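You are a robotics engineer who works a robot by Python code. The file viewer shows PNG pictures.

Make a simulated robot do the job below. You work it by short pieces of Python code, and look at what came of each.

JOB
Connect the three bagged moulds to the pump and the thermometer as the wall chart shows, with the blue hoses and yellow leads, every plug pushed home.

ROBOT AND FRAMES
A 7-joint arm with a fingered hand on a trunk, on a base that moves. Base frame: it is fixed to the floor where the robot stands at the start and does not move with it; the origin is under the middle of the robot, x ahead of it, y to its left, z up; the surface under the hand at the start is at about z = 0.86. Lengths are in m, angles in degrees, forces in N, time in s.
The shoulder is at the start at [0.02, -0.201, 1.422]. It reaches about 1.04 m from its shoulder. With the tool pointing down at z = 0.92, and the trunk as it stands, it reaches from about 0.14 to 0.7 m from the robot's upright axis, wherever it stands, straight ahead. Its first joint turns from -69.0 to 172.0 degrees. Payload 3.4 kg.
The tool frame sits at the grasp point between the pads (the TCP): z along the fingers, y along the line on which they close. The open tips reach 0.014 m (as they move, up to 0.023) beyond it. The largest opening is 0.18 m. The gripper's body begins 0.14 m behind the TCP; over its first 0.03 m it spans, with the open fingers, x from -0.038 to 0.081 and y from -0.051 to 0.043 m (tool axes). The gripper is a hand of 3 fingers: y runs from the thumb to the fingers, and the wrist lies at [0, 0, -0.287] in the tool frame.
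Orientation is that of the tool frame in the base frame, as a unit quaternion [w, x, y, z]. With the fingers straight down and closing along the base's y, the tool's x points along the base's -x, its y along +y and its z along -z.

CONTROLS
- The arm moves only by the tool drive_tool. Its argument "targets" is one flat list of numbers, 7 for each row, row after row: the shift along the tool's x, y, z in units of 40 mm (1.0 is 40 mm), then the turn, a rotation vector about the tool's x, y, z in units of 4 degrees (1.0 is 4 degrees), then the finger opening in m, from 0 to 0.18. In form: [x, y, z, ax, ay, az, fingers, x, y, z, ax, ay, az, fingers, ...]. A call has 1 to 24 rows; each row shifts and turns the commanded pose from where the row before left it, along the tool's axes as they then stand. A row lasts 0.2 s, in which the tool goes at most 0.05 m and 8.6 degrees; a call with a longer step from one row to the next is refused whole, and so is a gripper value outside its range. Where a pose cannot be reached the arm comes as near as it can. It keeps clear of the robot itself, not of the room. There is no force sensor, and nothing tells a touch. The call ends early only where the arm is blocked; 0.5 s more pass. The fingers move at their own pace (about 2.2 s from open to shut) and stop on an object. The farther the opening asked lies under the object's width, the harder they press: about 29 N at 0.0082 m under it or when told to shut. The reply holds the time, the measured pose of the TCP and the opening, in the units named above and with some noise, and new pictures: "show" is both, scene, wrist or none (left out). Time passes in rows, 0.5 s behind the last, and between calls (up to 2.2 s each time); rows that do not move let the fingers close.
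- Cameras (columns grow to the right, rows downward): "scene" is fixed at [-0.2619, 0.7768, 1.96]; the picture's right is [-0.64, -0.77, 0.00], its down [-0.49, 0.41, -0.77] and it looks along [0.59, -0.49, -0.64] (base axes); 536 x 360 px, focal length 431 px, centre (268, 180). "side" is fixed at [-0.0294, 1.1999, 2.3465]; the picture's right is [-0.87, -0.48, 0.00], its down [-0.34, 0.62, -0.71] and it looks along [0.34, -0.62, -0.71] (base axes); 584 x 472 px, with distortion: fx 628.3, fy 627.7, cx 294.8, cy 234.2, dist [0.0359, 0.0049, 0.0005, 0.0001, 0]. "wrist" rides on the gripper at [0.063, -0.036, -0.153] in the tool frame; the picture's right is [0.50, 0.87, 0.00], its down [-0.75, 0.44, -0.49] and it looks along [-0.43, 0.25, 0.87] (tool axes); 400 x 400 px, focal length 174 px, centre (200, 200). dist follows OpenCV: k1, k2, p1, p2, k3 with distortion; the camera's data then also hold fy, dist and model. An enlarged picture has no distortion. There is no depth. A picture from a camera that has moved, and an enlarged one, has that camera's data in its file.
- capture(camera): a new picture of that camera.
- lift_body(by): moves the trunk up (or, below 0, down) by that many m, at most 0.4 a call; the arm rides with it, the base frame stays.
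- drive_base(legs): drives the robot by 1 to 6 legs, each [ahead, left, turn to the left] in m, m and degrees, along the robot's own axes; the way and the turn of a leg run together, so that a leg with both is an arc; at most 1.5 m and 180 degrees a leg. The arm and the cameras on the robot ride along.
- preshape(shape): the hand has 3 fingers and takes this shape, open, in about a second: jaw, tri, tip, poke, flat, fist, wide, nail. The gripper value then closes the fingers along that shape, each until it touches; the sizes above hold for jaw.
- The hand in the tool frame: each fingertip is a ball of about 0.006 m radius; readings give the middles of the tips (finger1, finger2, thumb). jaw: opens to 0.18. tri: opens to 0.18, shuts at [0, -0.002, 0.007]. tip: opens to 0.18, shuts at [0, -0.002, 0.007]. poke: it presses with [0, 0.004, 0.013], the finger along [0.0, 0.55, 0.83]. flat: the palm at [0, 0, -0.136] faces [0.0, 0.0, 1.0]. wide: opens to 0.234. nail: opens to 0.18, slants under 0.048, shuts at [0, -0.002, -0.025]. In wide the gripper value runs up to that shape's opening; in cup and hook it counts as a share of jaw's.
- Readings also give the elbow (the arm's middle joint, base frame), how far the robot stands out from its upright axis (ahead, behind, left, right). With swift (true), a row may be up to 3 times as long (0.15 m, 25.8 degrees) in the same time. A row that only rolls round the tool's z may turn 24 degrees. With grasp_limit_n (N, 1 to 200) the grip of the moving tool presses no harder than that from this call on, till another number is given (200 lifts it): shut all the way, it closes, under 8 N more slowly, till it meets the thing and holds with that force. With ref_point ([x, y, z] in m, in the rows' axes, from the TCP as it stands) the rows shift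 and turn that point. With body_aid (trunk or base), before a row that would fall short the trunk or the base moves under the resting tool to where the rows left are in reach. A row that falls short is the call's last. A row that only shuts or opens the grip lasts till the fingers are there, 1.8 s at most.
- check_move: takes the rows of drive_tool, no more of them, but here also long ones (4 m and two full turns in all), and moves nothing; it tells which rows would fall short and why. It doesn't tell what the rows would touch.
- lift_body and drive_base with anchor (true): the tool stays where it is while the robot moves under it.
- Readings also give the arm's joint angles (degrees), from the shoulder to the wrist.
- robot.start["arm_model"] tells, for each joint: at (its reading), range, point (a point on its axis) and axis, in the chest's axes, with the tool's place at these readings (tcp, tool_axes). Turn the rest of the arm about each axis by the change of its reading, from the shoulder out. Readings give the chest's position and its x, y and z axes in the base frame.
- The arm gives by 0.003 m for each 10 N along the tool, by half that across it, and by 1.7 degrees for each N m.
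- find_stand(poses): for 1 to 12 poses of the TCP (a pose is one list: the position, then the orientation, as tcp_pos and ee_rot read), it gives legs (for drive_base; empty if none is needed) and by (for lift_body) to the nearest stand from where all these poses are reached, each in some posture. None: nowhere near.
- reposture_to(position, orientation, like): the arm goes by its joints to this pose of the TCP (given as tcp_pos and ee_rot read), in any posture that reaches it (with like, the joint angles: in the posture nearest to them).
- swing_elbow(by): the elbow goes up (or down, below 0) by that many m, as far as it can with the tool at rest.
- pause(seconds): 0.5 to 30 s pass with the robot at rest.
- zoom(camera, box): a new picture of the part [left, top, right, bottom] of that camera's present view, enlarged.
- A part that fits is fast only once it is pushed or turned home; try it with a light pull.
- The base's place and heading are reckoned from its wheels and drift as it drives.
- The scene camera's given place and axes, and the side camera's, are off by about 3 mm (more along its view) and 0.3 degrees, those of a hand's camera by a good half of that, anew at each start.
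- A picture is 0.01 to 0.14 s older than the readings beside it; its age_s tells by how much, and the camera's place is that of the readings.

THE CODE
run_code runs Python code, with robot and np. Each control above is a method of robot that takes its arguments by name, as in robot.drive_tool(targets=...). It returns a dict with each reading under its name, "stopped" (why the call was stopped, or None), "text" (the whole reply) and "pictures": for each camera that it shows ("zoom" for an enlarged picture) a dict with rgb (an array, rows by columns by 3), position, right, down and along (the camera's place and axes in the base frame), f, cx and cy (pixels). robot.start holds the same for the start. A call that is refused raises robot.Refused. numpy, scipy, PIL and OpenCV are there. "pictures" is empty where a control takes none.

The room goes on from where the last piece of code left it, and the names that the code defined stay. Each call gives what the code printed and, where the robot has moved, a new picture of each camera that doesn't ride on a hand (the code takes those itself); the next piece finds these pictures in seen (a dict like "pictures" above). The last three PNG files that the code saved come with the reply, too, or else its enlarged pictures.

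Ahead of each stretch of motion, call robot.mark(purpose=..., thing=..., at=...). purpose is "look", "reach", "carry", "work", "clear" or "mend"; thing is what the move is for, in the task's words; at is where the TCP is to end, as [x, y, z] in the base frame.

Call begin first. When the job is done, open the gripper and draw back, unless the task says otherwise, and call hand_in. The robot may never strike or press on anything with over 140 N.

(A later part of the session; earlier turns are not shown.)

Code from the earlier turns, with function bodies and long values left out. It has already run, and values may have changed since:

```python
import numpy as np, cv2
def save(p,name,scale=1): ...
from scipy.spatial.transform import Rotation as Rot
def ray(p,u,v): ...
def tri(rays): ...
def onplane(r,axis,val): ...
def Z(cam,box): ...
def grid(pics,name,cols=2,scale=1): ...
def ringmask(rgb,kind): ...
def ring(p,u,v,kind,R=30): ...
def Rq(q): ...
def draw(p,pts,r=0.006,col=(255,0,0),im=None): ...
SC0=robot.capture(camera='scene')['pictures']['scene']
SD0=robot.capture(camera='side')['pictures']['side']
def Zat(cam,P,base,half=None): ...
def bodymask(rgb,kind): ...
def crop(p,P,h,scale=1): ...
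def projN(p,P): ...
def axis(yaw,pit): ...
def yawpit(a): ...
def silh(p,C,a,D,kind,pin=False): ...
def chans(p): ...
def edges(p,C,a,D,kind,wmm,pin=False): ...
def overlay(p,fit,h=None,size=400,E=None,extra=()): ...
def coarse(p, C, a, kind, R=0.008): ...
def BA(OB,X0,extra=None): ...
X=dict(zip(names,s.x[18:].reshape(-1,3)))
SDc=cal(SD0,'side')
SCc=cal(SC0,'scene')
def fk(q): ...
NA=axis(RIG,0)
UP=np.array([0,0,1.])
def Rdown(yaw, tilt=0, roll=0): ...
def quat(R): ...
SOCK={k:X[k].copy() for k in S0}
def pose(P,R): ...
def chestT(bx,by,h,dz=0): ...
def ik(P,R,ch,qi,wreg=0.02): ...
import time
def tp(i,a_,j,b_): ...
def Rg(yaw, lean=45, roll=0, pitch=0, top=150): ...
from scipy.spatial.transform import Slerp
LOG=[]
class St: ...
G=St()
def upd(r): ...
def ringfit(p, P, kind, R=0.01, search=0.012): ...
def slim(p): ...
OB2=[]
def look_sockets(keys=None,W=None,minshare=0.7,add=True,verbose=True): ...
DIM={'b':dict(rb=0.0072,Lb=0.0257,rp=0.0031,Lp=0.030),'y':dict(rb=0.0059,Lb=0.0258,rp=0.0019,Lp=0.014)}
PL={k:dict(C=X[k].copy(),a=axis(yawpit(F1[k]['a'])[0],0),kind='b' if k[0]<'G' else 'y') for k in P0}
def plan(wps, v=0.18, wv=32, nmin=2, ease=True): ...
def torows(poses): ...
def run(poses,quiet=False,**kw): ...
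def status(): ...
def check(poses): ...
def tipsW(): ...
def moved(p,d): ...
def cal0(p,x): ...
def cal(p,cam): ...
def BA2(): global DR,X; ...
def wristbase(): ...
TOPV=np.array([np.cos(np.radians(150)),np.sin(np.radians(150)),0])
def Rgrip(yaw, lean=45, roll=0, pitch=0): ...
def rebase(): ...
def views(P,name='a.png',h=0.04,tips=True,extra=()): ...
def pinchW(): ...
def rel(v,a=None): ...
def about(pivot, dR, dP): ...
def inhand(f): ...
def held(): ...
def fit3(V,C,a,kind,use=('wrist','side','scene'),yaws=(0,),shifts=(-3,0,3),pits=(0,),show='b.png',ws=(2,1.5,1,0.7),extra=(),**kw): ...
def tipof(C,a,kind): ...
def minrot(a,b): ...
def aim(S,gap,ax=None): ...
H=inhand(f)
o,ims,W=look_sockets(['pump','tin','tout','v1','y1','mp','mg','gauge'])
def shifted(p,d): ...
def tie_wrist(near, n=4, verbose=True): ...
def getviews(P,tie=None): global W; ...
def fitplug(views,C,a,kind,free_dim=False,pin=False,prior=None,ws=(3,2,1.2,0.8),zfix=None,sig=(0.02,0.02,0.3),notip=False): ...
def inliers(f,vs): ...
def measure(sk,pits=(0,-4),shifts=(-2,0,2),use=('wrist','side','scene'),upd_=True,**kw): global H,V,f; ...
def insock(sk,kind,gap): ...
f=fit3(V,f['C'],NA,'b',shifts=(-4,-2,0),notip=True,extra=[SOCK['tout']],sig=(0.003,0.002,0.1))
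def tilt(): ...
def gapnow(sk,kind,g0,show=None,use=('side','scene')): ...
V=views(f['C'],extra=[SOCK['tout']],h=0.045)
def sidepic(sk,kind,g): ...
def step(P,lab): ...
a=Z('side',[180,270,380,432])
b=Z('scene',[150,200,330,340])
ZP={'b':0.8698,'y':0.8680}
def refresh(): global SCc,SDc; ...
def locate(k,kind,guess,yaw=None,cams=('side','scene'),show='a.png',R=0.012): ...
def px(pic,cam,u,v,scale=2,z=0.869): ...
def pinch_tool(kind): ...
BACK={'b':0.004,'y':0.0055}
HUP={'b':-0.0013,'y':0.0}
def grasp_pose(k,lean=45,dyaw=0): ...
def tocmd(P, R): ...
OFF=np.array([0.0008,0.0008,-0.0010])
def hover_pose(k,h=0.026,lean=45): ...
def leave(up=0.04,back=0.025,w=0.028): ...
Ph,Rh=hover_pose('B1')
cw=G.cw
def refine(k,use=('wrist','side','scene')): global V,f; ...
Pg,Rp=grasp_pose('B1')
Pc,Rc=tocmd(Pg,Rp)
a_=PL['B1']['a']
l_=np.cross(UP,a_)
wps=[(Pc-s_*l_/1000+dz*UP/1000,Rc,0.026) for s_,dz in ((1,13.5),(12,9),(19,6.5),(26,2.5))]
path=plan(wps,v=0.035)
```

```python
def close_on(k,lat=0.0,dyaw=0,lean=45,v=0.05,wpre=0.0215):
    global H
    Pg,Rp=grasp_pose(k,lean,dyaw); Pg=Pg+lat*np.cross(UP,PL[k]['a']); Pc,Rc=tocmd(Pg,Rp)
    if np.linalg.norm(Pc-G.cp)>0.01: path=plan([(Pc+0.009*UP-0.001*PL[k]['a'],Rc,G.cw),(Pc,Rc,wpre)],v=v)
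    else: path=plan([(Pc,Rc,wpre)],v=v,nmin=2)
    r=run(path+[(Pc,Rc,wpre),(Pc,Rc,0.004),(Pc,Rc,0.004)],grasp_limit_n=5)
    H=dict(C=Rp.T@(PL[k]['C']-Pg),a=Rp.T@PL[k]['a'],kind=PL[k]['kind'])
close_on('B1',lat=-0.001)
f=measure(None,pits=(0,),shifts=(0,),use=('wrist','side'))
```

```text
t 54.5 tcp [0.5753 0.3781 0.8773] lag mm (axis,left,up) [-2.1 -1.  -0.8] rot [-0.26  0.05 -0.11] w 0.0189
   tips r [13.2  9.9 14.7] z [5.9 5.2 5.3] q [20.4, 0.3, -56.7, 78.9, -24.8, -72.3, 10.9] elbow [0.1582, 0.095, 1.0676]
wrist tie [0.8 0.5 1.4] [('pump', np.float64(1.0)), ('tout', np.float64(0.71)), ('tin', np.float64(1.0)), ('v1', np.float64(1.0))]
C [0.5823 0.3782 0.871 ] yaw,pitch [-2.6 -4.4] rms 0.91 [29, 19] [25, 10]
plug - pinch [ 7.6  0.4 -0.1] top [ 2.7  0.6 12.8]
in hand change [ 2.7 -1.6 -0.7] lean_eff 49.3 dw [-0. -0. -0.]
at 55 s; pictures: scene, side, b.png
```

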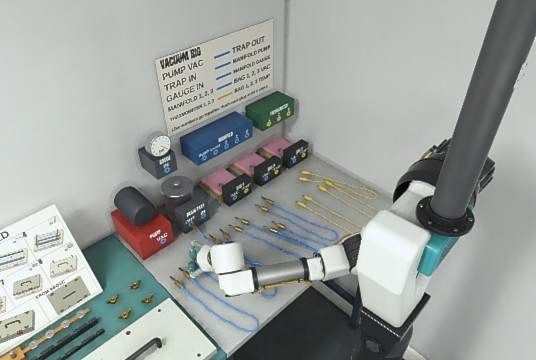

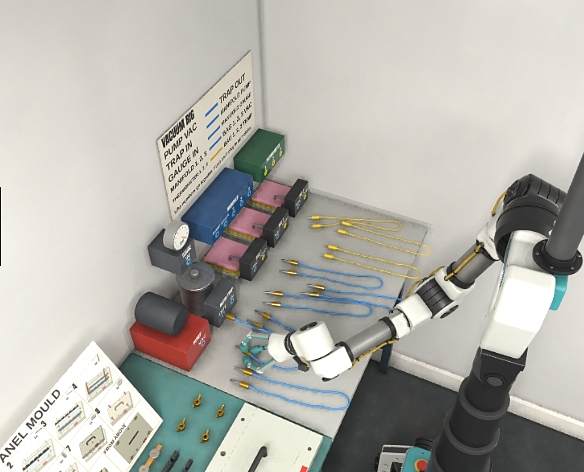

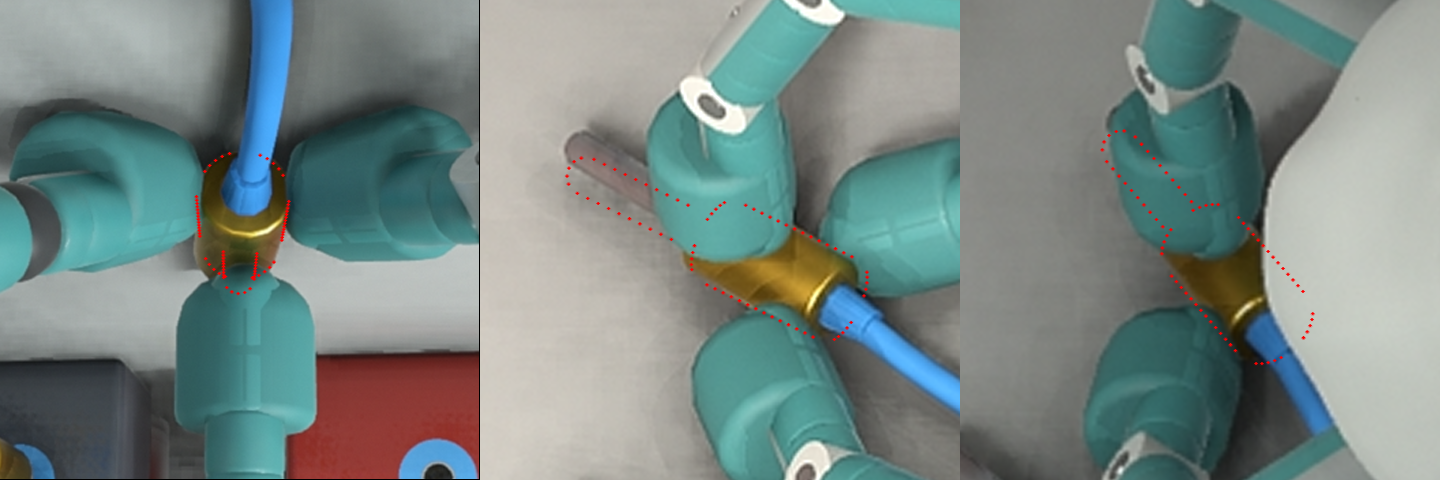

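```python
def silhN(p,C,a,D,kind):
    v=C-p['position']; v/=np.linalg.norm(v,axis=1)[:,None]
    n=np.cross(a,v); n/=np.linalg.norm(n,axis=1)[:,None]; m=np.cross(a,n); m*=np.sign((m*v).sum(1))[:,None]
    s=np.sign((a*v).sum(1))[:,None]; rb,Lb,rp,Lp=D['rb'],D['Lb'],D['rp'],D['Lp']
    P=[];O=[];L=[]
    for sg in (1,-1):
        for t in np.linspace(-0.42,0.42,9): P.append(C+t*Lb*a+sg*rb*n);O.append(sg*n);L.append(0)
    for e in (1,-1):
        mm=-m*e*s
        for ph in np.radians([25,42,60,120,138,155]):
            if e==-1 and kind=='y' and 45<np.degrees(ph)<135: continue
            o=np.cross(-np.sin(ph)*n+np.cos(ph)*mm,v); o/=np.linalg.norm(o,axis=1)[:,None]; o*=np.sign((o*a).sum(1)*e)[:,None]
            P.append(C+e*Lb/2*a+rb*0.97*(np.cos(ph)*n+np.sin(ph)*mm));O.append(o);L.append(1)
    for sg in (1,-1):
        for t in np.linspace(0.2,1-rp/Lp,8 if kind=='b' else 5): P.append(C+(Lb/2+t*Lp)*a+sg*rp*n);O.append(sg*n);L.append(2)
    ap=a-(a*v).sum(1)[:,None]*v; ap/=np.linalg.norm(ap,axis=1)[:,None]
    for ph in np.radians([45,90,135]):
        o=np.cos(ph)*n+np.sin(ph)*ap; P.append(C+(Lb/2+Lp-rp)*a+rp*o);O.append(o);L.append(3)
    for t in np.linspace(-0.4,0.4,5):
        for u in (-0.6,0,0.6): P.append(C+t*Lb*a+u*rb*n);O.append(n);L.append(4)
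    return np.stack(P,1),np.stack(O,1),np.array(L)
def fields(p,C,mm):
    Y,F,T=chans(p); sg=mm/1000*p['f']/((C-p['position'])@p['along'])
    Yc=np.clip((Y-12)/30,0,1).astype(np.float32); Ys=cv2.GaussianBlur(Yc,(0,0),sg); Fs=cv2.GaussianBlur(F,(0,0),sg)
    k=sg*2.5
    gy,gx=np.gradient(Ys); Gy,Gx=np.gradient(Fs,axis=(0,1))
    return dict(gx=gx*k,gy=gy*k,Gx=Gx*k,Gy=Gy*k,Y=Ys,T=cv2.GaussianBlur(T.astype(np.float32),(0,0),sg*0.5))
def samp(im,uv): return cv2.remap(im,uv[...,0].astype(np.float32),uv[...,1].astype(np.float32),cv2.INTER_LINEAR)
def scoreN(p,fl,C,a,D,kind,usepin=True,face=None):
    P,O,L=silhN(p,C,a,D,kind); sh=P.shape[:2]
    uv=projN(p,P.reshape(-1,3)).reshape(*sh,2); nn=projN(p,(P+1e-4*O).reshape(-1,3)).reshape(*sh,2)-uv; nn/=np.linalg.norm(nn,axis=2)[...,None]+1e-12
    T=np.clip(samp(fl['T'],uv)*1.5,0,1)
    eb=np.clip(-(samp(fl['gx'],uv)*nn[...,0]+samp(fl['gy'],uv)*nn[...,1]),-0.3,1)
    Gx,Gy=samp(fl['Gx'],uv),samp(fl['Gy'],uv)
    gn=np.linalg.norm(Gx*nn[...,:1]+Gy*nn[...,1:],axis=2); gt=np.linalg.norm(-Gx*nn[...,1:]+Gy*nn[...,:1],axis=2)
    ep=np.clip(gn-1.2*gt,0,None); ep=ep/(ep+35)*1.4
    Yv=samp(fl['Y'],uv); iw=p['f']<1500
    s=np.where(L<2,eb*np.where(L==1,1.6,1),np.where(L<4,ep*(1-Yv)*(1.0 if usepin else 0)*np.where(L==3,1.3,1),(Yv-1)*0.7))
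    neutral=np.where(L<2,0.35,np.where(L<4,0.25 if usepin else 0,-0.05))
    s=s*(1-T)+neutral*T
    if face is not None: s=np.where(((P-face)@NA>-0.0005)&(L>=2)&(L<4),neutral,s)
    return s.sum(1)
rng=np.random.default_rng(0)
def cem(vs,C,a,kind,sig=(0.002,0.0015,0.0015,5,6),usepin=True,face=None,N=1500):
    D=DIM[kind]; y0,p0_=yawpit(a); a0=axis(y0,0); B=np.stack([a0,np.cross(UP,a0),UP])
    sg=np.array([*sig[:3],np.radians(sig[3]),np.radians(sig[4]),0.0003,0.0003]); mu=np.zeros(7); cov=np.eye(7)*1.3
    for mm in (1.1,1.1,0.8,0.8,0.55,0.55,0.4,0.4):
        fls=[fields(p,C,mm) for p in vs]
        z=rng.multivariate_normal(mu,cov,N); x=z*sg
        Cs=C+x[:,:3]@B; y=y0+x[:,3]; pt=p0_+x[:,4]; A=np.stack([np.cos(y)*np.cos(pt),np.sin(y)*np.cos(pt),np.sin(pt)],1)
        s=-0.5*(z**2).sum(1)*0.6
        for p,fl in zip(vs,fls): s=s+scoreN(p,fl,Cs+(x[:,5:]@B[1:] if p['f']<1500 else 0),A,D,kind,usepin,face)
        el=np.argsort(-s)[:N//12]; w=np.linspace(1,0.2,len(el)); w/=w.sum()
        mu=w@z[el]; d=z[el]-mu; cov=1.5*(d*w[:,None]).T@d+np.eye(7)*1e-3
    x=mu*sg
    return dict(C=C+x[:3]@B,a=axis(y0+x[3],p0_+x[4]),D=D,kind=kind,score=s[el[0]],dw=x[5:]@B[1:])
def fitg(V,C,a,kind,use=('wrist','side','scene'),show='b.png',extra=(),**kw):
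    vs=[V[c] for c in use]; f=cem(vs,C,a,kind,**kw)
    print('C',f['C'].round(4),'yaw,pitch',np.degrees(yawpit(f['a'])).round(1),'score',round(f['score'],1),'| plug - pinch',rel(f['C']-pinchW(),f['a']))
    if show: grid([overlay(p,f,size=480,extra=extra) for p in V.values()],show,3)
    return f
def measure(sk,use=('wrist','side','scene'),upd_=True,dp=0,**kw):
    global V,f,H
    wristbase(); C,a=held()
    V=getviews(C+0.012*a); C,a=held(); y,p_=yawpit(a); a=axis(y,p_+np.radians(dp))
    f=fitg(V,C,a,H['kind'],use=use,extra=[SOCK[sk]] if sk else [],face=SOCK[sk] if sk else None,**kw)
    if sk: print('tip - socket',rel(tipof(f['C'],f['a'],H['kind'])-SOCK[sk]),'front-socket',rel(f['C']+f['a']*DIM[H['kind']]['Lb']/2-SOCK[sk]))
    Hn=inhand(f); print('in hand change',rel(G.R@(Hn['C']-H['C'])),'lean_eff',round(float(np.degrees(np.arcsin(Hn['a'][2]))),1),'dw',rel(f['dw']))
    if upd_: H=Hn
    return f
t=time.time(); f=measure(None,use=('wrist','side'),dp=4); print(time.time()-t)
```

```text
wrist tie [0.8 0.5 1.4] [('pump', np.float64(1.0)), ('tout', np.float64(0.71)), ('tin', np.float64(1.0)), ('v1', np.float64(1.0))]
C [0.5843 0.3782 0.8709] yaw,pitch [-5.5  1.1] score 40.6 | plug - pinch [ 9.5  0.9 -1. ]
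in hand change [ 1.9 -0.2 -0.1] lean_eff 43.7 dw [-0.  -0.3  0.2]
3.733889579772949
at 55 s; pictures: b.png
```

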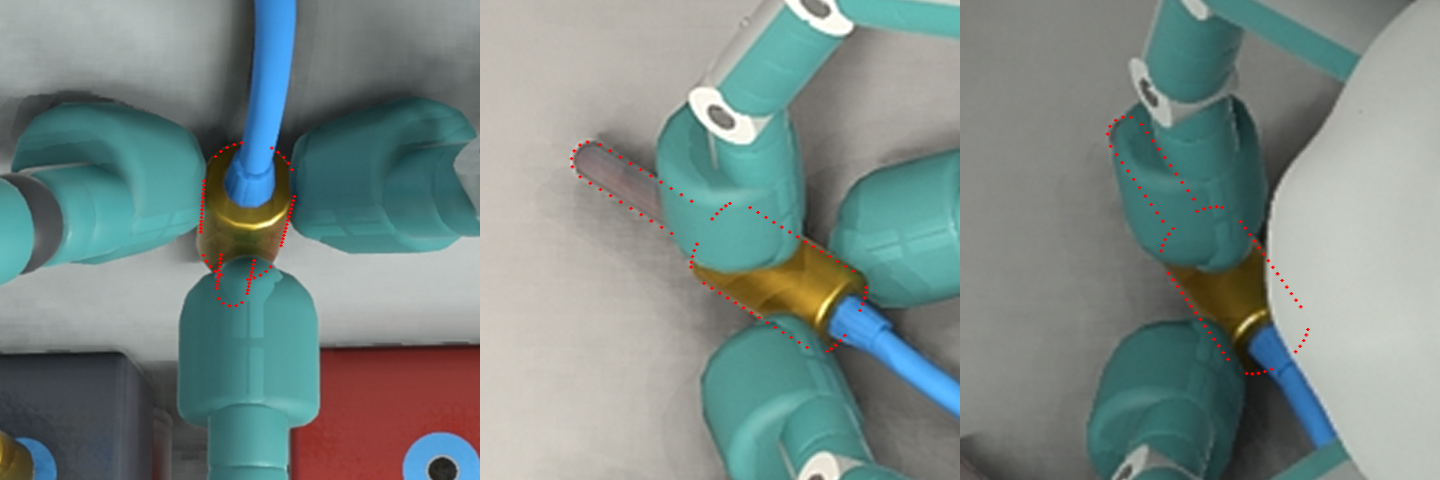

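```python
PL['B1']['C']=np.r_[f['C'][:2],0.8709]; PL['B1']['a']=axis(yawpit(f['a'])[0],0)
BACK={'b':0.002,'y':0.004}
robot.mark(purpose='mend',thing='blue hose plug for PUMP VAC',at=[float(x) for x in grasp_pose('B1')[0]])
Pg,Rp=grasp_pose('B1'); Pc,Rc=tocmd(Pg,Rp); print(rel(Pc-G.cp))
Pc[2]=G.cp[2]-0.0003
r=run([(G.cp,G.cR,0.0225),((G.cp+Pc)/2,Rc,0.0225),(Pc,Rc,0.0225),(Pc,Rc,0.0225),(Pc,Rc,0.004),(Pc,Rc,0.004)],grasp_limit_n=5)
H=dict(C=Rp.T@(PL['B1']['C']-Pg),a=Rp.T@PL['B1']['a'],kind='b')
f=measure(None,use=('wrist','side'))
```

```text
[ 6.8 -0.8 -0.9]
t 56.3 tcp [0.5827 0.3782 0.8769] lag mm (axis,left,up) [-1.5 -0.6 -0.9] rot [-0.32  0.07 -0.22] w 0.0146
   tips r [14.5 10.4 13.1] z [7.4 6.8 7.3] q [21.5, -2.3, -55.9, 75.1, -26.4, -73.8, 14.1] elbow [0.159, 0.1126, 1.0734]
wrist tie [0.  0.4 1.7] [('pump', np.float64(1.0)), ('tout', np.float64(0.71)), ('tin', np.float64(1.0)), ('v1', np.float64(1.0))]
C [0.5913 0.3786 0.8711] yaw,pitch [-5.1  0.6] score 38.1 | plug - pinch [ 7.5 -0.5  0.2]
in hand change [ 6.4 -0.5 -0.7] lean_eff 44.3 dw [-0.  -0.2  0. ]
at 56 s; pictures: scene, side, b.png
```

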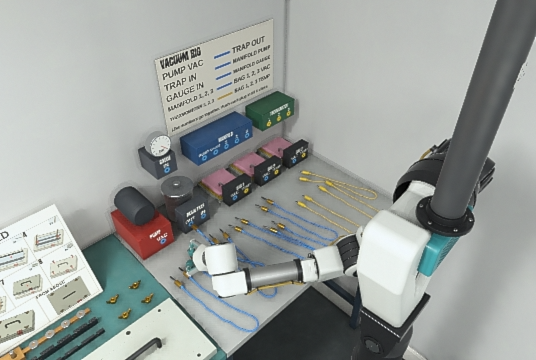

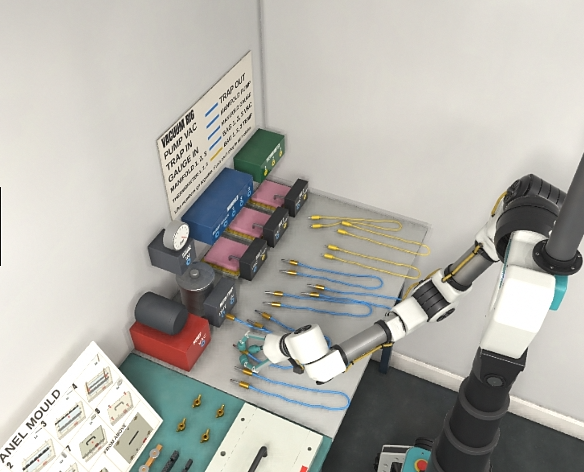

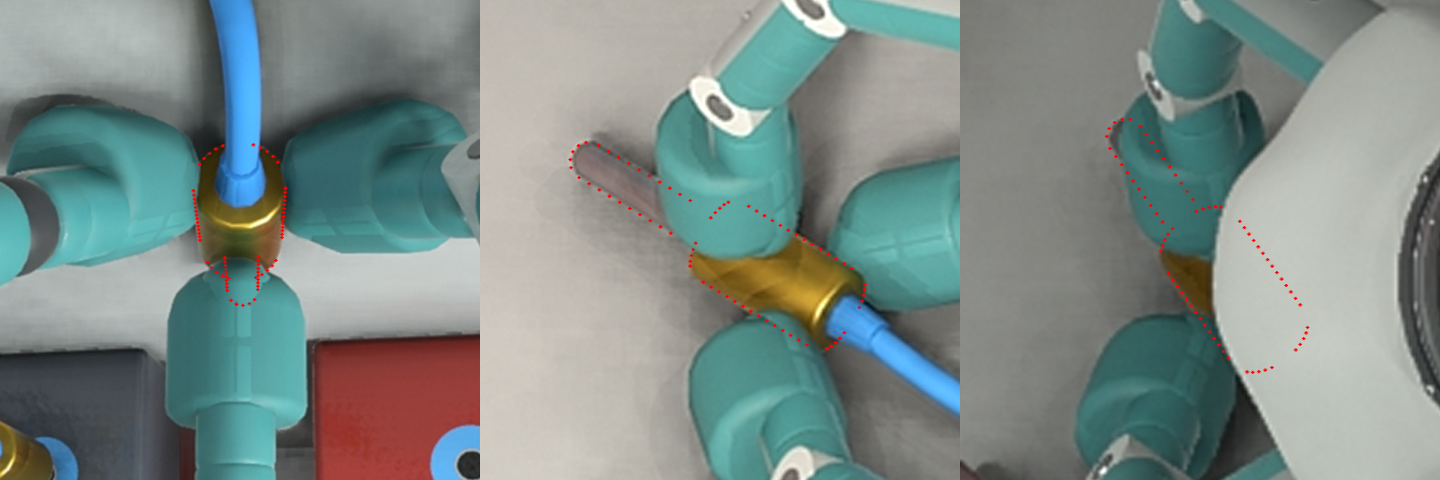

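```python
def carry(sk,gap=0.012,force=14,dpit=11,lift=0.014,via=(),v=0.10,w=0.002):
    C,a=held(); y,p_=yawpit(a); a2=axis(y,p_-np.radians(dpit)); pv=pinchW()
    C2=pv+minrot(a,a2)@(C-pv); T=tipof(C2,a2,H['kind'])
    P,R=about(T,minrot(a2,NA),SOCK[sk]-gap*NA-T)
    P1=G.cp+lift*UP+0.002*a; R1=G.cR.copy()
    wps=[(P1,R1,w)]+[(np.array(p_),Slerp([0,1],Rot.from_matrix([R1,R]))([fr]).as_matrix()[0],w) for p_,fr in via]+[(P,R,w)]
    robot.mark(purpose='carry',thing=NAME[sk],at=[float(x) for x in P])
    r=run([(G.cp+0.005*UP,R1,w),(P1,R1,w)],quiet=True)
    path=plan(wps[1:],v=v); r=run(path+[path[-1]],grasp_limit_n=force)
    Rr=G.cR.T; H['a']=R1.T@(G.cR@G.cR.T)@a2 if False else H['a']
    return a2,C2
NAME=dict(pump='blue hose plug for PUMP VAC',tout='blue hose plug for TRAP OUT',tin='blue hose plug for TRAP IN',gauge='blue hose plug for GAUGE IN',mp='blue hose plug for MANIFOLD PUMP',mg='blue hose plug for MANIFOLD GAUGE')
for i in '123':
    NAME['m'+i]='blue hose plug for MANIFOLD '+i; NAME['v'+i]='blue hose plug for BAG %s VAC'%i; NAME['t'+i]='yellow lead plug for THERMOMETER '+i; NAME['y'+i]='yellow lead plug for BAG %s TEMP'%i
Rb,pb=G.R.copy(),G.p.copy()
a2,C2=carry('pump',v=0.06)
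H=dict(C=Rb.T@(C2-pb),a=Rb.T@a2,kind='b')
f=measure('pump',sig=(0.002,0.0015,0.002,5,8)); print(tilt())
```

```text
t 59.2 tcp [0.6319 0.4194 0.9034] lag mm (axis,left,up) [-1.  -1.7 -1.5] rot [-0.22 -0.18 -0.31] w 0.0
   tips r [4.  4.3 4.3] z [8.1 7.5 6. ] q [25.8, -1.7, -60.0, 68.0, -32.8, -61.2, 17.4] elbow [0.1875, 0.1167, 1.0812]
wrist tie [0.2 0.7 1.4] [('tin', np.float64(1.0)), ('gauge', np.float64(1.0)), ('mp', np.float64(0.75)), ('mg', np.float64(1.0))]
C [0.6396 0.4203 0.8967] yaw,pitch [-4.5 -8.5] score 39.8 | plug - pinch [ 4.2  0.1 -2.5]
tip - socket [-15.1  -8.2  -8.1] front-socket [-44.4  -3.8  -3.6]
in hand change [-1.9 -1.2 -0. ] lean_eff 63.1 dw [0. 0. 0.]
0.0026
at 59 s; pictures: scene, side, b.png
```

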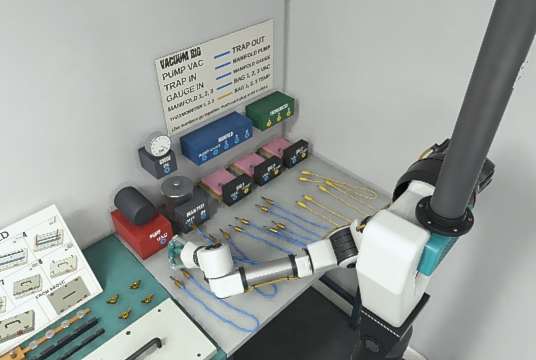

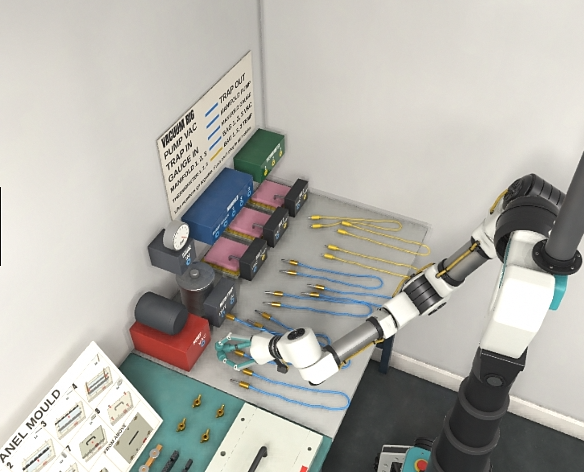

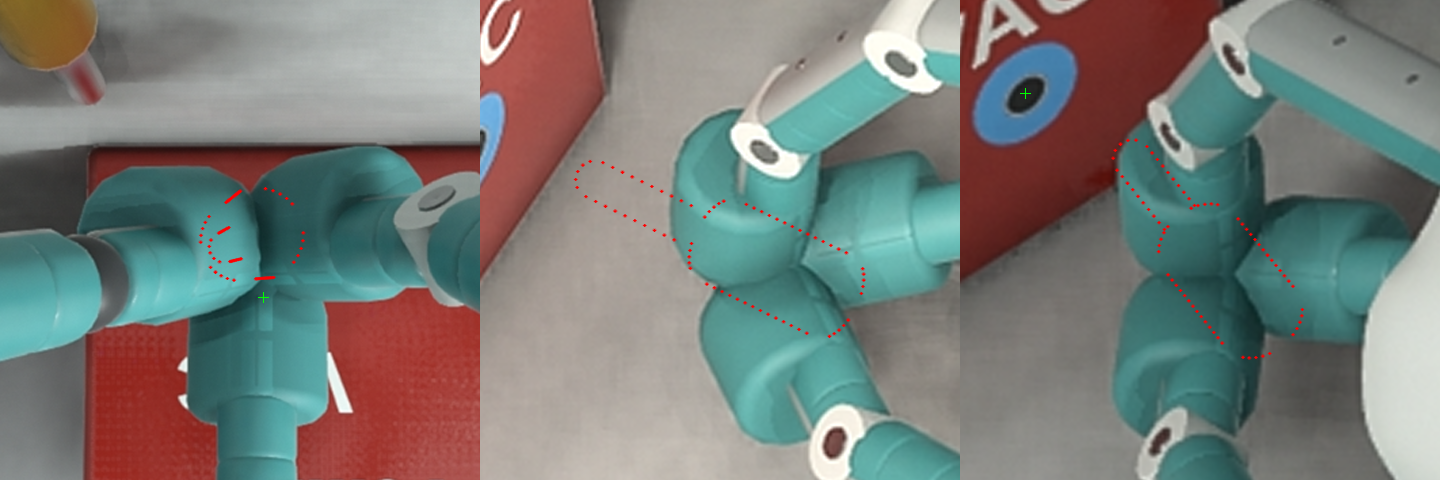

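```python
for l in LOG[-3:]: print(l['clock'],l['width'],l['fingertips'])
a=Z('side',[180,290,340,420]); save(a,'a.png',2)
save(W,'b.png',2)
```

```text
56.3 0.0146 [[0.0115, 0.0088, 0.0074], [-0.0092, 0.0049, 0.0068], [-0.0001, -0.0131, 0.0073]]
57.2 0.0133 [[0.0115, 0.0088, 0.0074], [-0.0065, 0.0041, 0.0057], [-0.0001, -0.0131, 0.0073]]
59.2 0.0 [[0.0036, 0.0018, 0.0081], [-0.0032, 0.0028, 0.0075], [0.0001, -0.0043, 0.006]]
at 59 s; pictures: a.png, b.png
```

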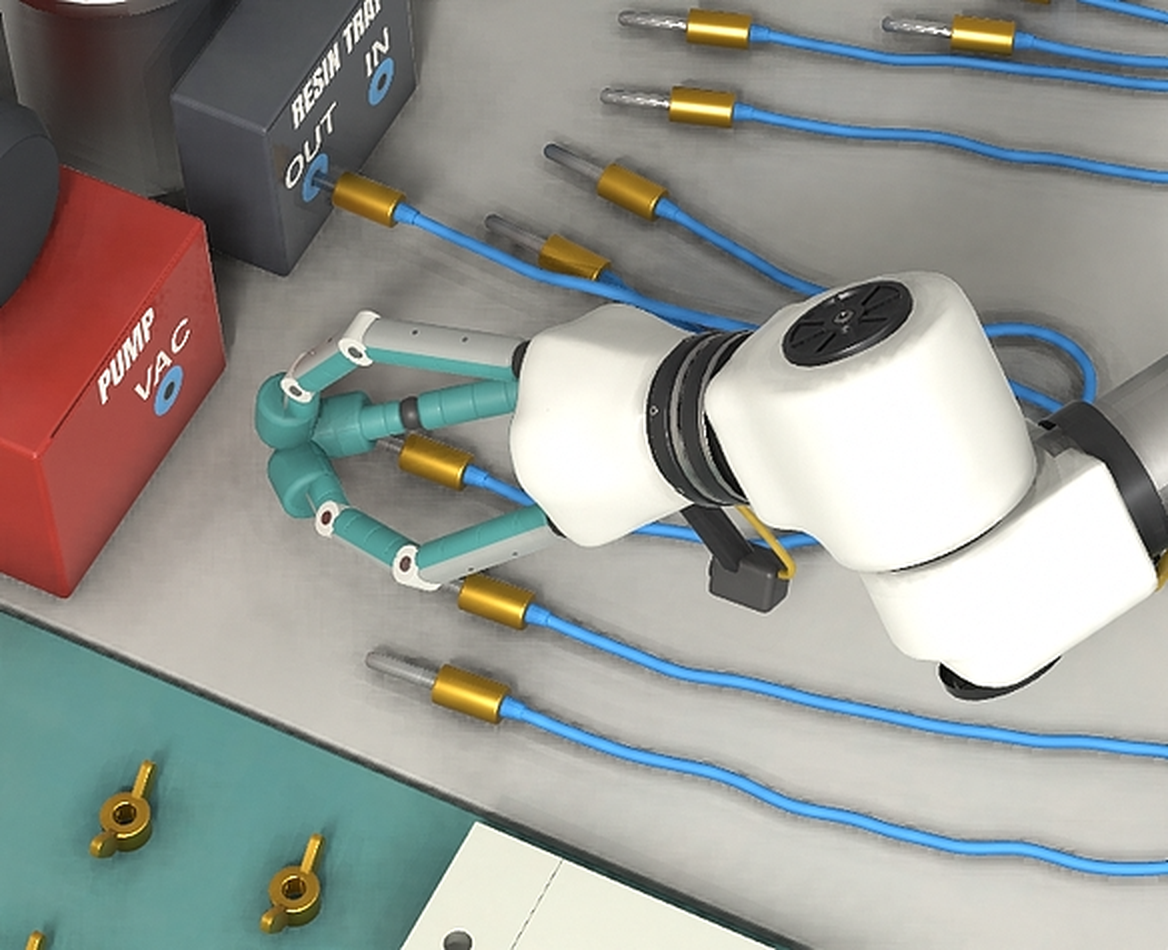

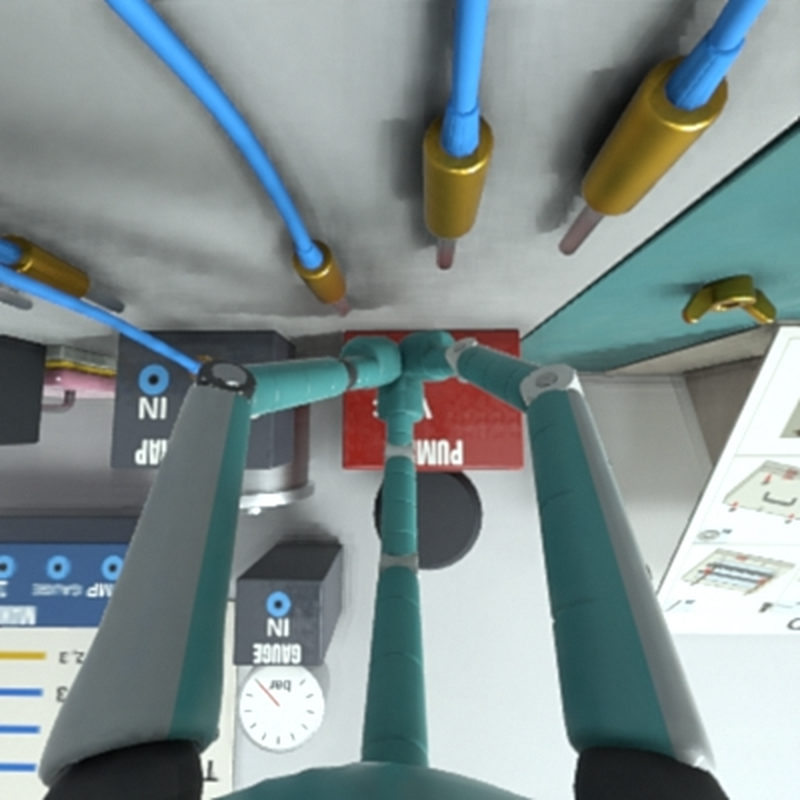

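```python
locate('B1','b',px(a,'side',436,462),yaw=8,cams=('side',),show=None)
Ph,Rh=hover_pose('B1',h=0.02)
robot.mark(purpose='mend',thing=NAME['pump'],at=[float(x) for x in Ph])
path=plan([(Ph,Rh,0.028)],v=0.08); path=[(p_,R_,max(w_,0.02)) for p_,R_,w_ in path]
r=run(path+[path[-1]])
def refine(k,use=('wrist','side','scene'),sig=(0.002,0.002,0.001,3,1.5)):
    global V,f
    p=PL[k]; V=getviews(p['C']+0.008*p['a'])
    f=fitg(V,p['C'],p['a'],p['kind'],use=use,sig=sig)
    print('moved',rel(f['C']-p['C'],p['a']))
    p['C']=f['C'].copy(); p['a']=axis(yawpit(f['a'])[0],0)
refine('B1')
```

```text
B1 [0.6013 0.3883 0.8698] 6.1 [60]
t 60.7 tcp [0.5918 0.3871 0.8952] lag mm (axis,left,up) [-0.3 -0.9 -2.1] rot [-0.27 -0.19 -0.24] w 0.0274
   tips r [19.6 19.7 20.2] z [7.2 7.  7.8] q [22.8, 3.0, -57.5, 82.1, -19.4, -69.8, 4.5] elbow [0.1721, 0.0813, 1.0756]
wrist tie [-0.9  1.7  2.9] [('pump', np.float64(0.98)), ('tout', np.float64(0.71)), ('tin', np.float64(0.46)), ('gauge', np.float64(1.0))]
C [0.601  0.3889 0.8714] yaw,pitch [6.3 0.1] score 90.9 | plug - pinch [ 12.   -0.6 -15.5]
moved [-0.2  0.7  1.6]
at 61 s; pictures: scene, side, b.png
```

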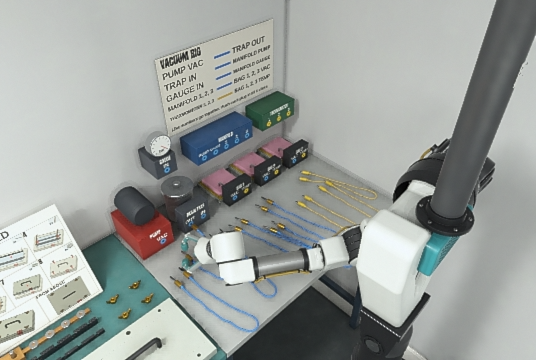

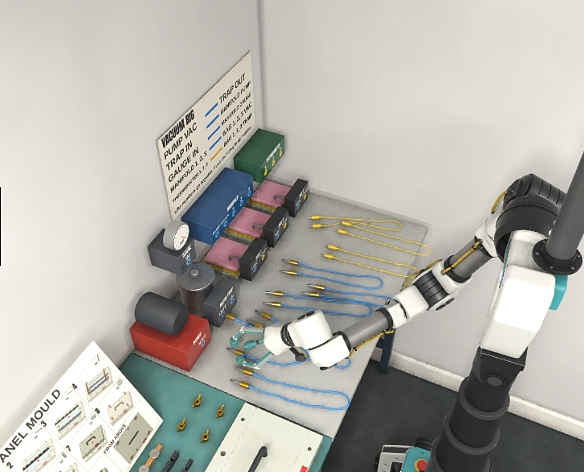

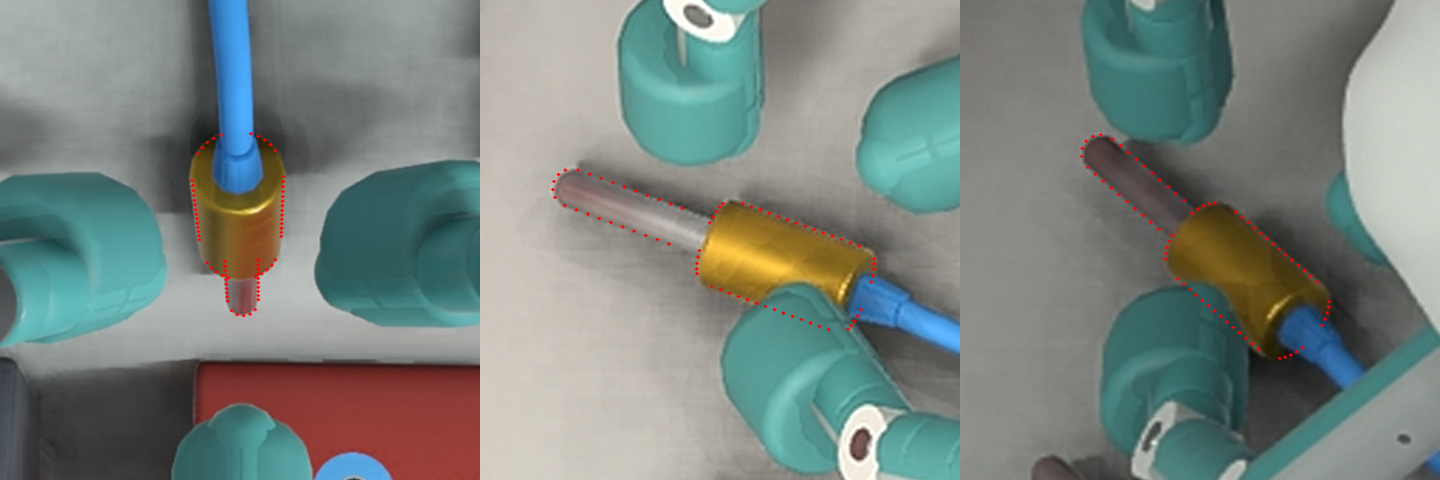

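```python
def dedupe():
    global OB2
    seen_=set(); out=[]
    for o in OB2:
        key=(o[2],tuple(np.round(o[1]['position'],2)))
        if key in seen_: continue
        seen_.add(key); out.append((o[0],o[1],o[2],o[3],3.0))
    OB2=out; print(len(OB2),'wrist observations')
dedupe(); old={k:v.copy() for k,v in SOCK.items()}
s,sdv=BA2(); refresh()
print({k:rel(SOCK[k]-old[k]).tolist() for k in ['pump','tin','v1','v3','gauge','m2','t3']}); print({k:X[k].round(4) for k in ['A2','B1','C1','F1','K1']})
refine('B1')
```

```text
49 wrist observations
scene [-0.7 -1.4  3.3] [-0.02 -0.    0.17] sd [2.  2.2 2.9]
side [ 1.1 -2.1  0.2] [ 0.02 -0.15 -0.08] sd [2.1 2.4 3.6]
wrist [ 1.3 -0.7  3. ] [-0.02 -0.23 -0.01] sd [1.4 1.1 0.7]
drift [0.9 0.6 0.6] [ 0.   -0.01 -0.03] rms 0.76
{'pump': [0.8, -1.4, -1.6], 'tin': [0.3, -1.4, -1.7], 'v1': [-0.2, -1.2, -1.3], 'v3': [-1.0, -1.1, -1.3], 'gauge': [1.1, -2.1, -2.5], 'm2': [-0.2, -1.6, -1.7], 't3': [-1.0, -1.6, -1.6]}
{'A2': array([0.5495, 0.4289, 0.8692]), 'B1': array([0.5422, 0.3806, 0.8693]), 'C1': array([0.6056, 0.2816, 0.8692]), 'F1': array([0.6209, 0.054 , 0.8693]), 'K1': array([ 0.5544, -0.0665,  0.8674])}
wrist tie [-0.1  0.8  1.7] [('pump', np.float64(0.98)), ('tout', np.float64(0.69)), ('tin', np.float64(0.46)), ('gauge', np.float64(1.0))]
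C [0.6016 0.3879 0.8702] yaw,pitch [ 6. -0.] score 90.9 | plug - pinch [ 11.7  -0.6 -15.5]
moved [ 0.5 -1.1 -1.2]
at 61 s; pictures: b.png
```

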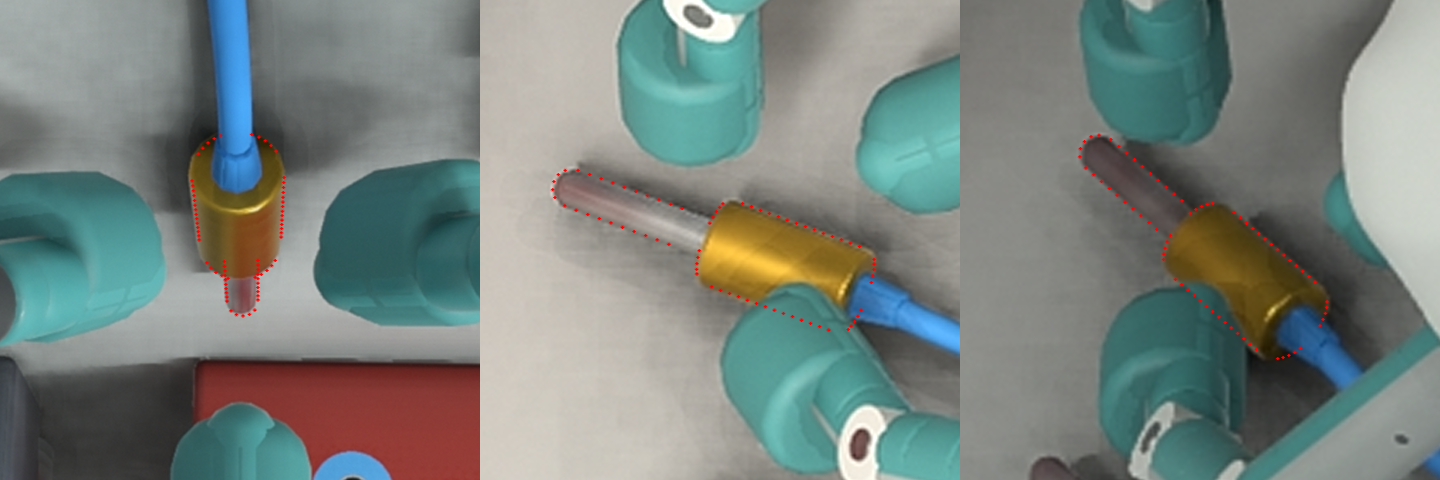

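```python
ZP={'b':0.8694,'y':0.8675}; BACK={'b':0.003,'y':0.0045}; HUP={'b':-0.001,'y':0.0}
def close_on(k,lat=0.0,dyaw=0,lean=45,v=0.05,wpre=0.0225,force=5):
    global H
    Pg,Rp=grasp_pose(k,lean,dyaw); Pg=Pg+lat*np.cross(UP,PL[k]['a']); Pc,Rc=tocmd(Pg,Rp)
    if np.linalg.norm(Pc-G.cp)>0.012: path=plan([(Pc+0.010*UP-0.001*PL[k]['a'],Rc,G.cw),(Pc+0.0008*UP,Rc,wpre)],v=v)
    else: path=plan([(Pc+0.0008*UP,Rc,wpre)],v=v,nmin=2)
    r=run(path+[(Pc,Rc,wpre),(Pc,Rc,0.006),(Pc,Rc,0.006)],grasp_limit_n=force)
    H=dict(C=Rp.T@(PL[k]['C']-Pg+0.001*PL[k]['a']),a=Rp.T@PL[k]['a'],kind=PL[k]['kind'])
robot.mark(purpose='reach',thing=NAME['pump'],at=[float(x) for x in grasp_pose('B1')[0]])
close_on('B1',dyaw=2)
f=measure(None,use=('wrist','side'),sig=(0.003,0.0015,0.001,4,2)); print(tilt())
```

```text
t 62.8 tcp [0.5984 0.3869 0.8769] lag mm (axis,left,up) [-0.4 -0.9 -1.2] rot [-0.18 -0.42 -0.29] w 0.0137
   tips r [13.3 10.1 12.9] z [7.3 6.3 6.8] q [22.8, 4.1, -57.7, 79.7, -18.6, -64.9, 4.1] elbow [0.1724, 0.0735, 1.0705]
wrist tie [ 0.5  0.2 -0. ] [('pump', np.float64(1.0)), ('tout', np.float64(0.71)), ('gauge', np.float64(1.0)), ('mg', np.float64(1.0))]
C [0.6037 0.3872 0.8694] yaw,pitch [ 4.8 -1. ] score 42.0 | plug - pinch [ 4.6 -0.  -1.1]
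in hand change [ 1.4  0.6 -1.3] lean_eff 46.2 dw [ 0.  -0.2  0. ]
0.0021
at 63 s; pictures: scene, side, b.png
```

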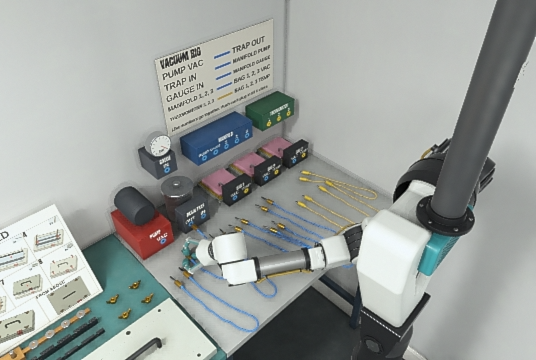

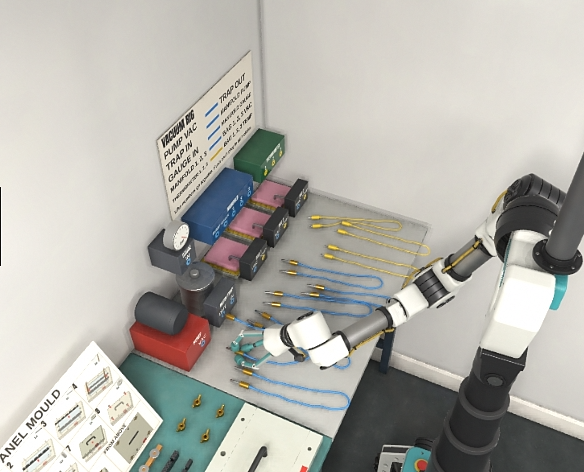

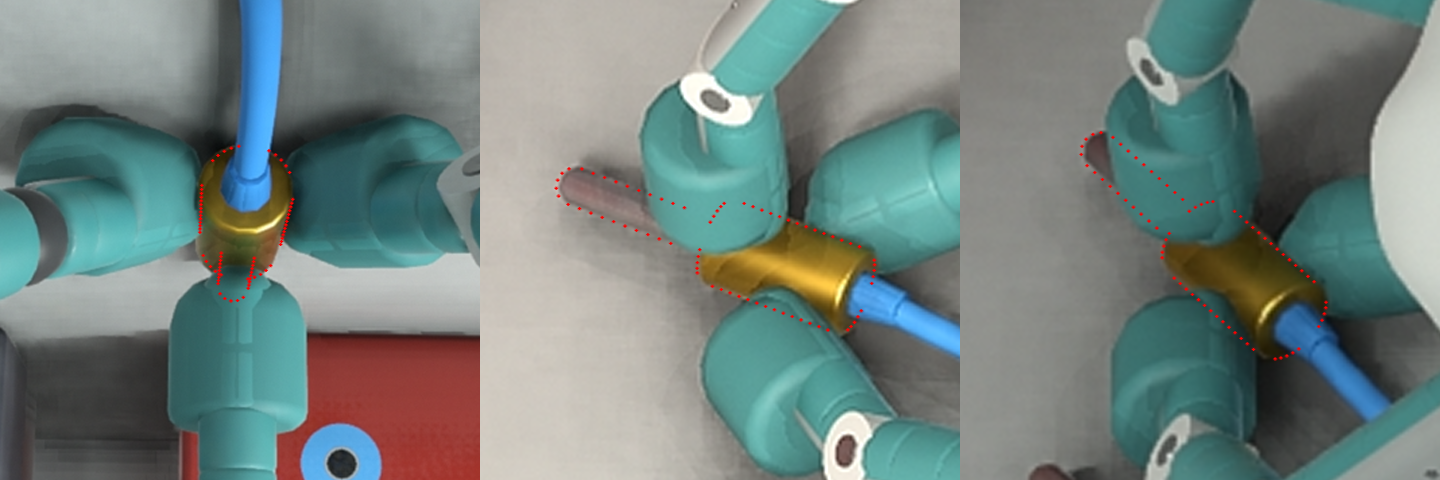

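```python
def carry(sk,gap=0.008,dpit=3,lift=0.014,via=(),v=0.10,w=0.006,dry=False):
    global H
    C,a=held(); y,p_=yawpit(a); a2=axis(y,p_-np.radians(dpit)); pv=pinchW()
    C2=pv+minrot(a,a2)@(C-pv); T=tipof(C2,a2,H['kind'])
    P,R=about(T,minrot(a2,NA),SOCK[sk]-gap*NA-T)
    P1=G.cp+lift*UP; R1=G.cR.copy()
    wps=[(P1,R1,w)]+[(np.array(p_),Slerp([0,1],Rot.from_matrix([R1,R]))([fr]).as_matrix()[0],w) for p_,fr in via]+[(P,R,w)]
    path=plan(wps,v=v); path+=[path[-1]]
    if dry: check(path); return path
    H=dict(C=G.R.T@(C2-G.p),a=G.R.T@a2,kind=H['kind'])
    robot.mark(purpose='carry',thing=NAME[sk],at=[float(x) for x in P])
    return run(path)
r=carry('pump',v=0.05)
f=measure('pump',sig=(0.002,0.0015,0.002,5,6)); print(tilt())
```

```text
t 65.1 tcp [0.6413 0.4218 0.9039] lag mm (axis,left,up) [ 0.5 -0.2 -1.4] rot [ 0.08  0.09 -0.1 ] w 0.0149
   tips r [12.8  8.9 12.9] z [8.4 6.6 6.8] q [28.1, -1.0, -57.7, 71.0, -20.7, -62.1, 6.1] elbow [0.2013, 0.1061, 1.0912]
wrist tie [ 0.5 -0.4 -0.3] [('tin', np.float64(1.0)), ('gauge', np.float64(1.0)), ('mp', np.float64(1.0))]
C [0.6456 0.4224 0.8954] yaw,pitch [4.6 1.6] score 58.6 | plug - pinch [ 3.8  0.4 -0.6]
tip - socket [-8.8  1.5 -0.2] front-socket [-38.8   1.3  -1.1]
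in hand change [-0.7 -0.1 -0.2] lean_eff 47.2 dw [ 0.  -0.2  0.2]
0.0027
at 65 s; pictures: scene, side, b.png
```

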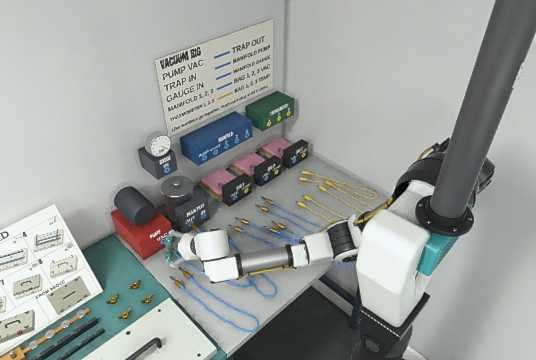

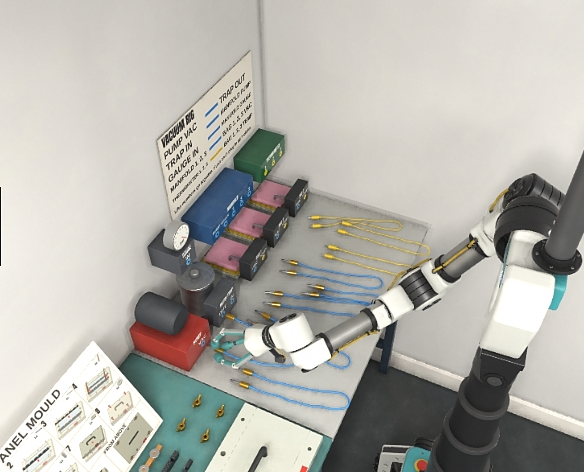

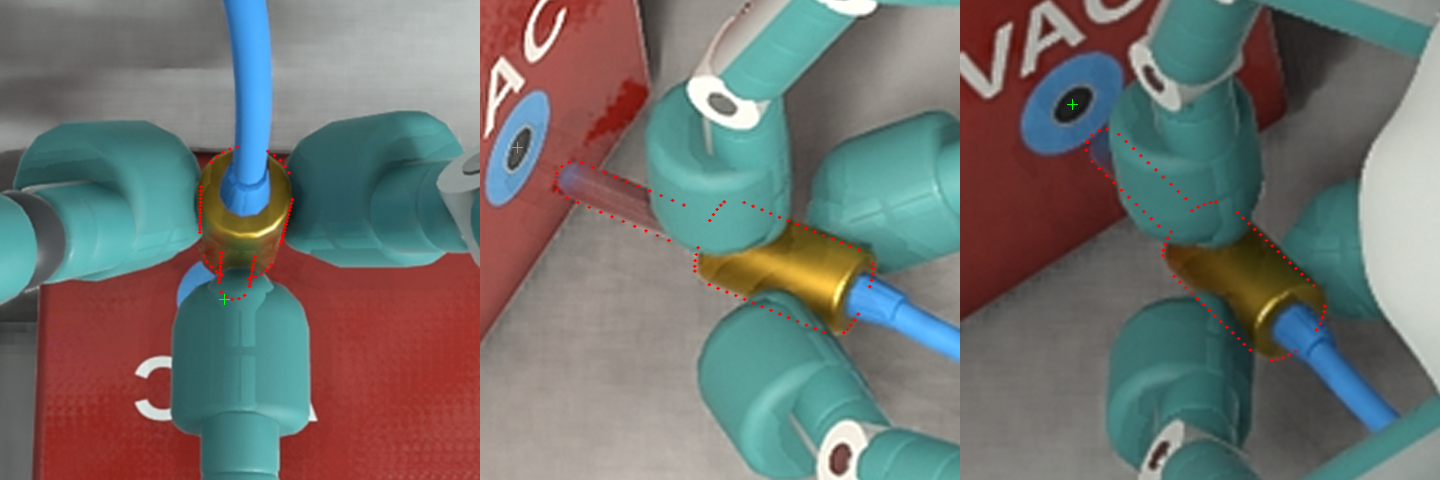

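```python
def slide_in(sk,depth,w=0.006):
    C,a=held(); gap=(SOCK[sk]-tipof(C,a,H['kind']))@NA
    g=min(0.004,gap); P,R=aim(SOCK[sk],g)
    robot.mark(purpose='work',thing=NAME[sk],at=[float(x) for x in P+(g+depth)*NA])
    path=plan([(P,R,w)],v=0.03,wv=15,nmin=1,ease=False)
    ss=[g-0.0015,g+0.001]; 
    while ss[-1]<g+depth-1e-6: ss.append(min(ss[-1]+0.004,g+depth))
    return run(path+[(P+s_*NA,R,w) for s_ in ss])
t0=tilt(); r=slide_in('pump',0.014); print(t0,tilt())
f=measure('pump',sig=(0.003,0.001,0.001,2,3))
```

```text
t 67.1 tcp [0.6619 0.423  0.9049] lag mm (axis,left,up) [-1.9  0.7 -2. ] rot [-0.25  0.24 -0.17] w 0.015
   tips r [13.3 10.1 12.9] z [7.3 5.5 6.8] q [31.1, -2.5, -56.5, 67.0, -17.3, -61.6, 4.2] elbow [0.2166, 0.1224, 1.1031]
0.0027 0.0023
wrist tie [-0.1 -1.5 -1.7] [('tin', np.float64(1.0)), ('gauge', np.float64(1.0)), ('mp', np.float64(1.0))]
C [0.666 0.422 0.896] yaw,pitch [5.5 2.4] score 58.4 | plug - pinch [ 3.7  0.4 -1.2]
tip - socket [11.5  0.4  1. ] front-socket [-18.5  -0.3  -0.3]
in hand change [-0.7  0.2 -0.3] lean_eff 44.7 dw [ 0.  -0.5 -0. ]
at 67 s; pictures: scene, side, b.png
```

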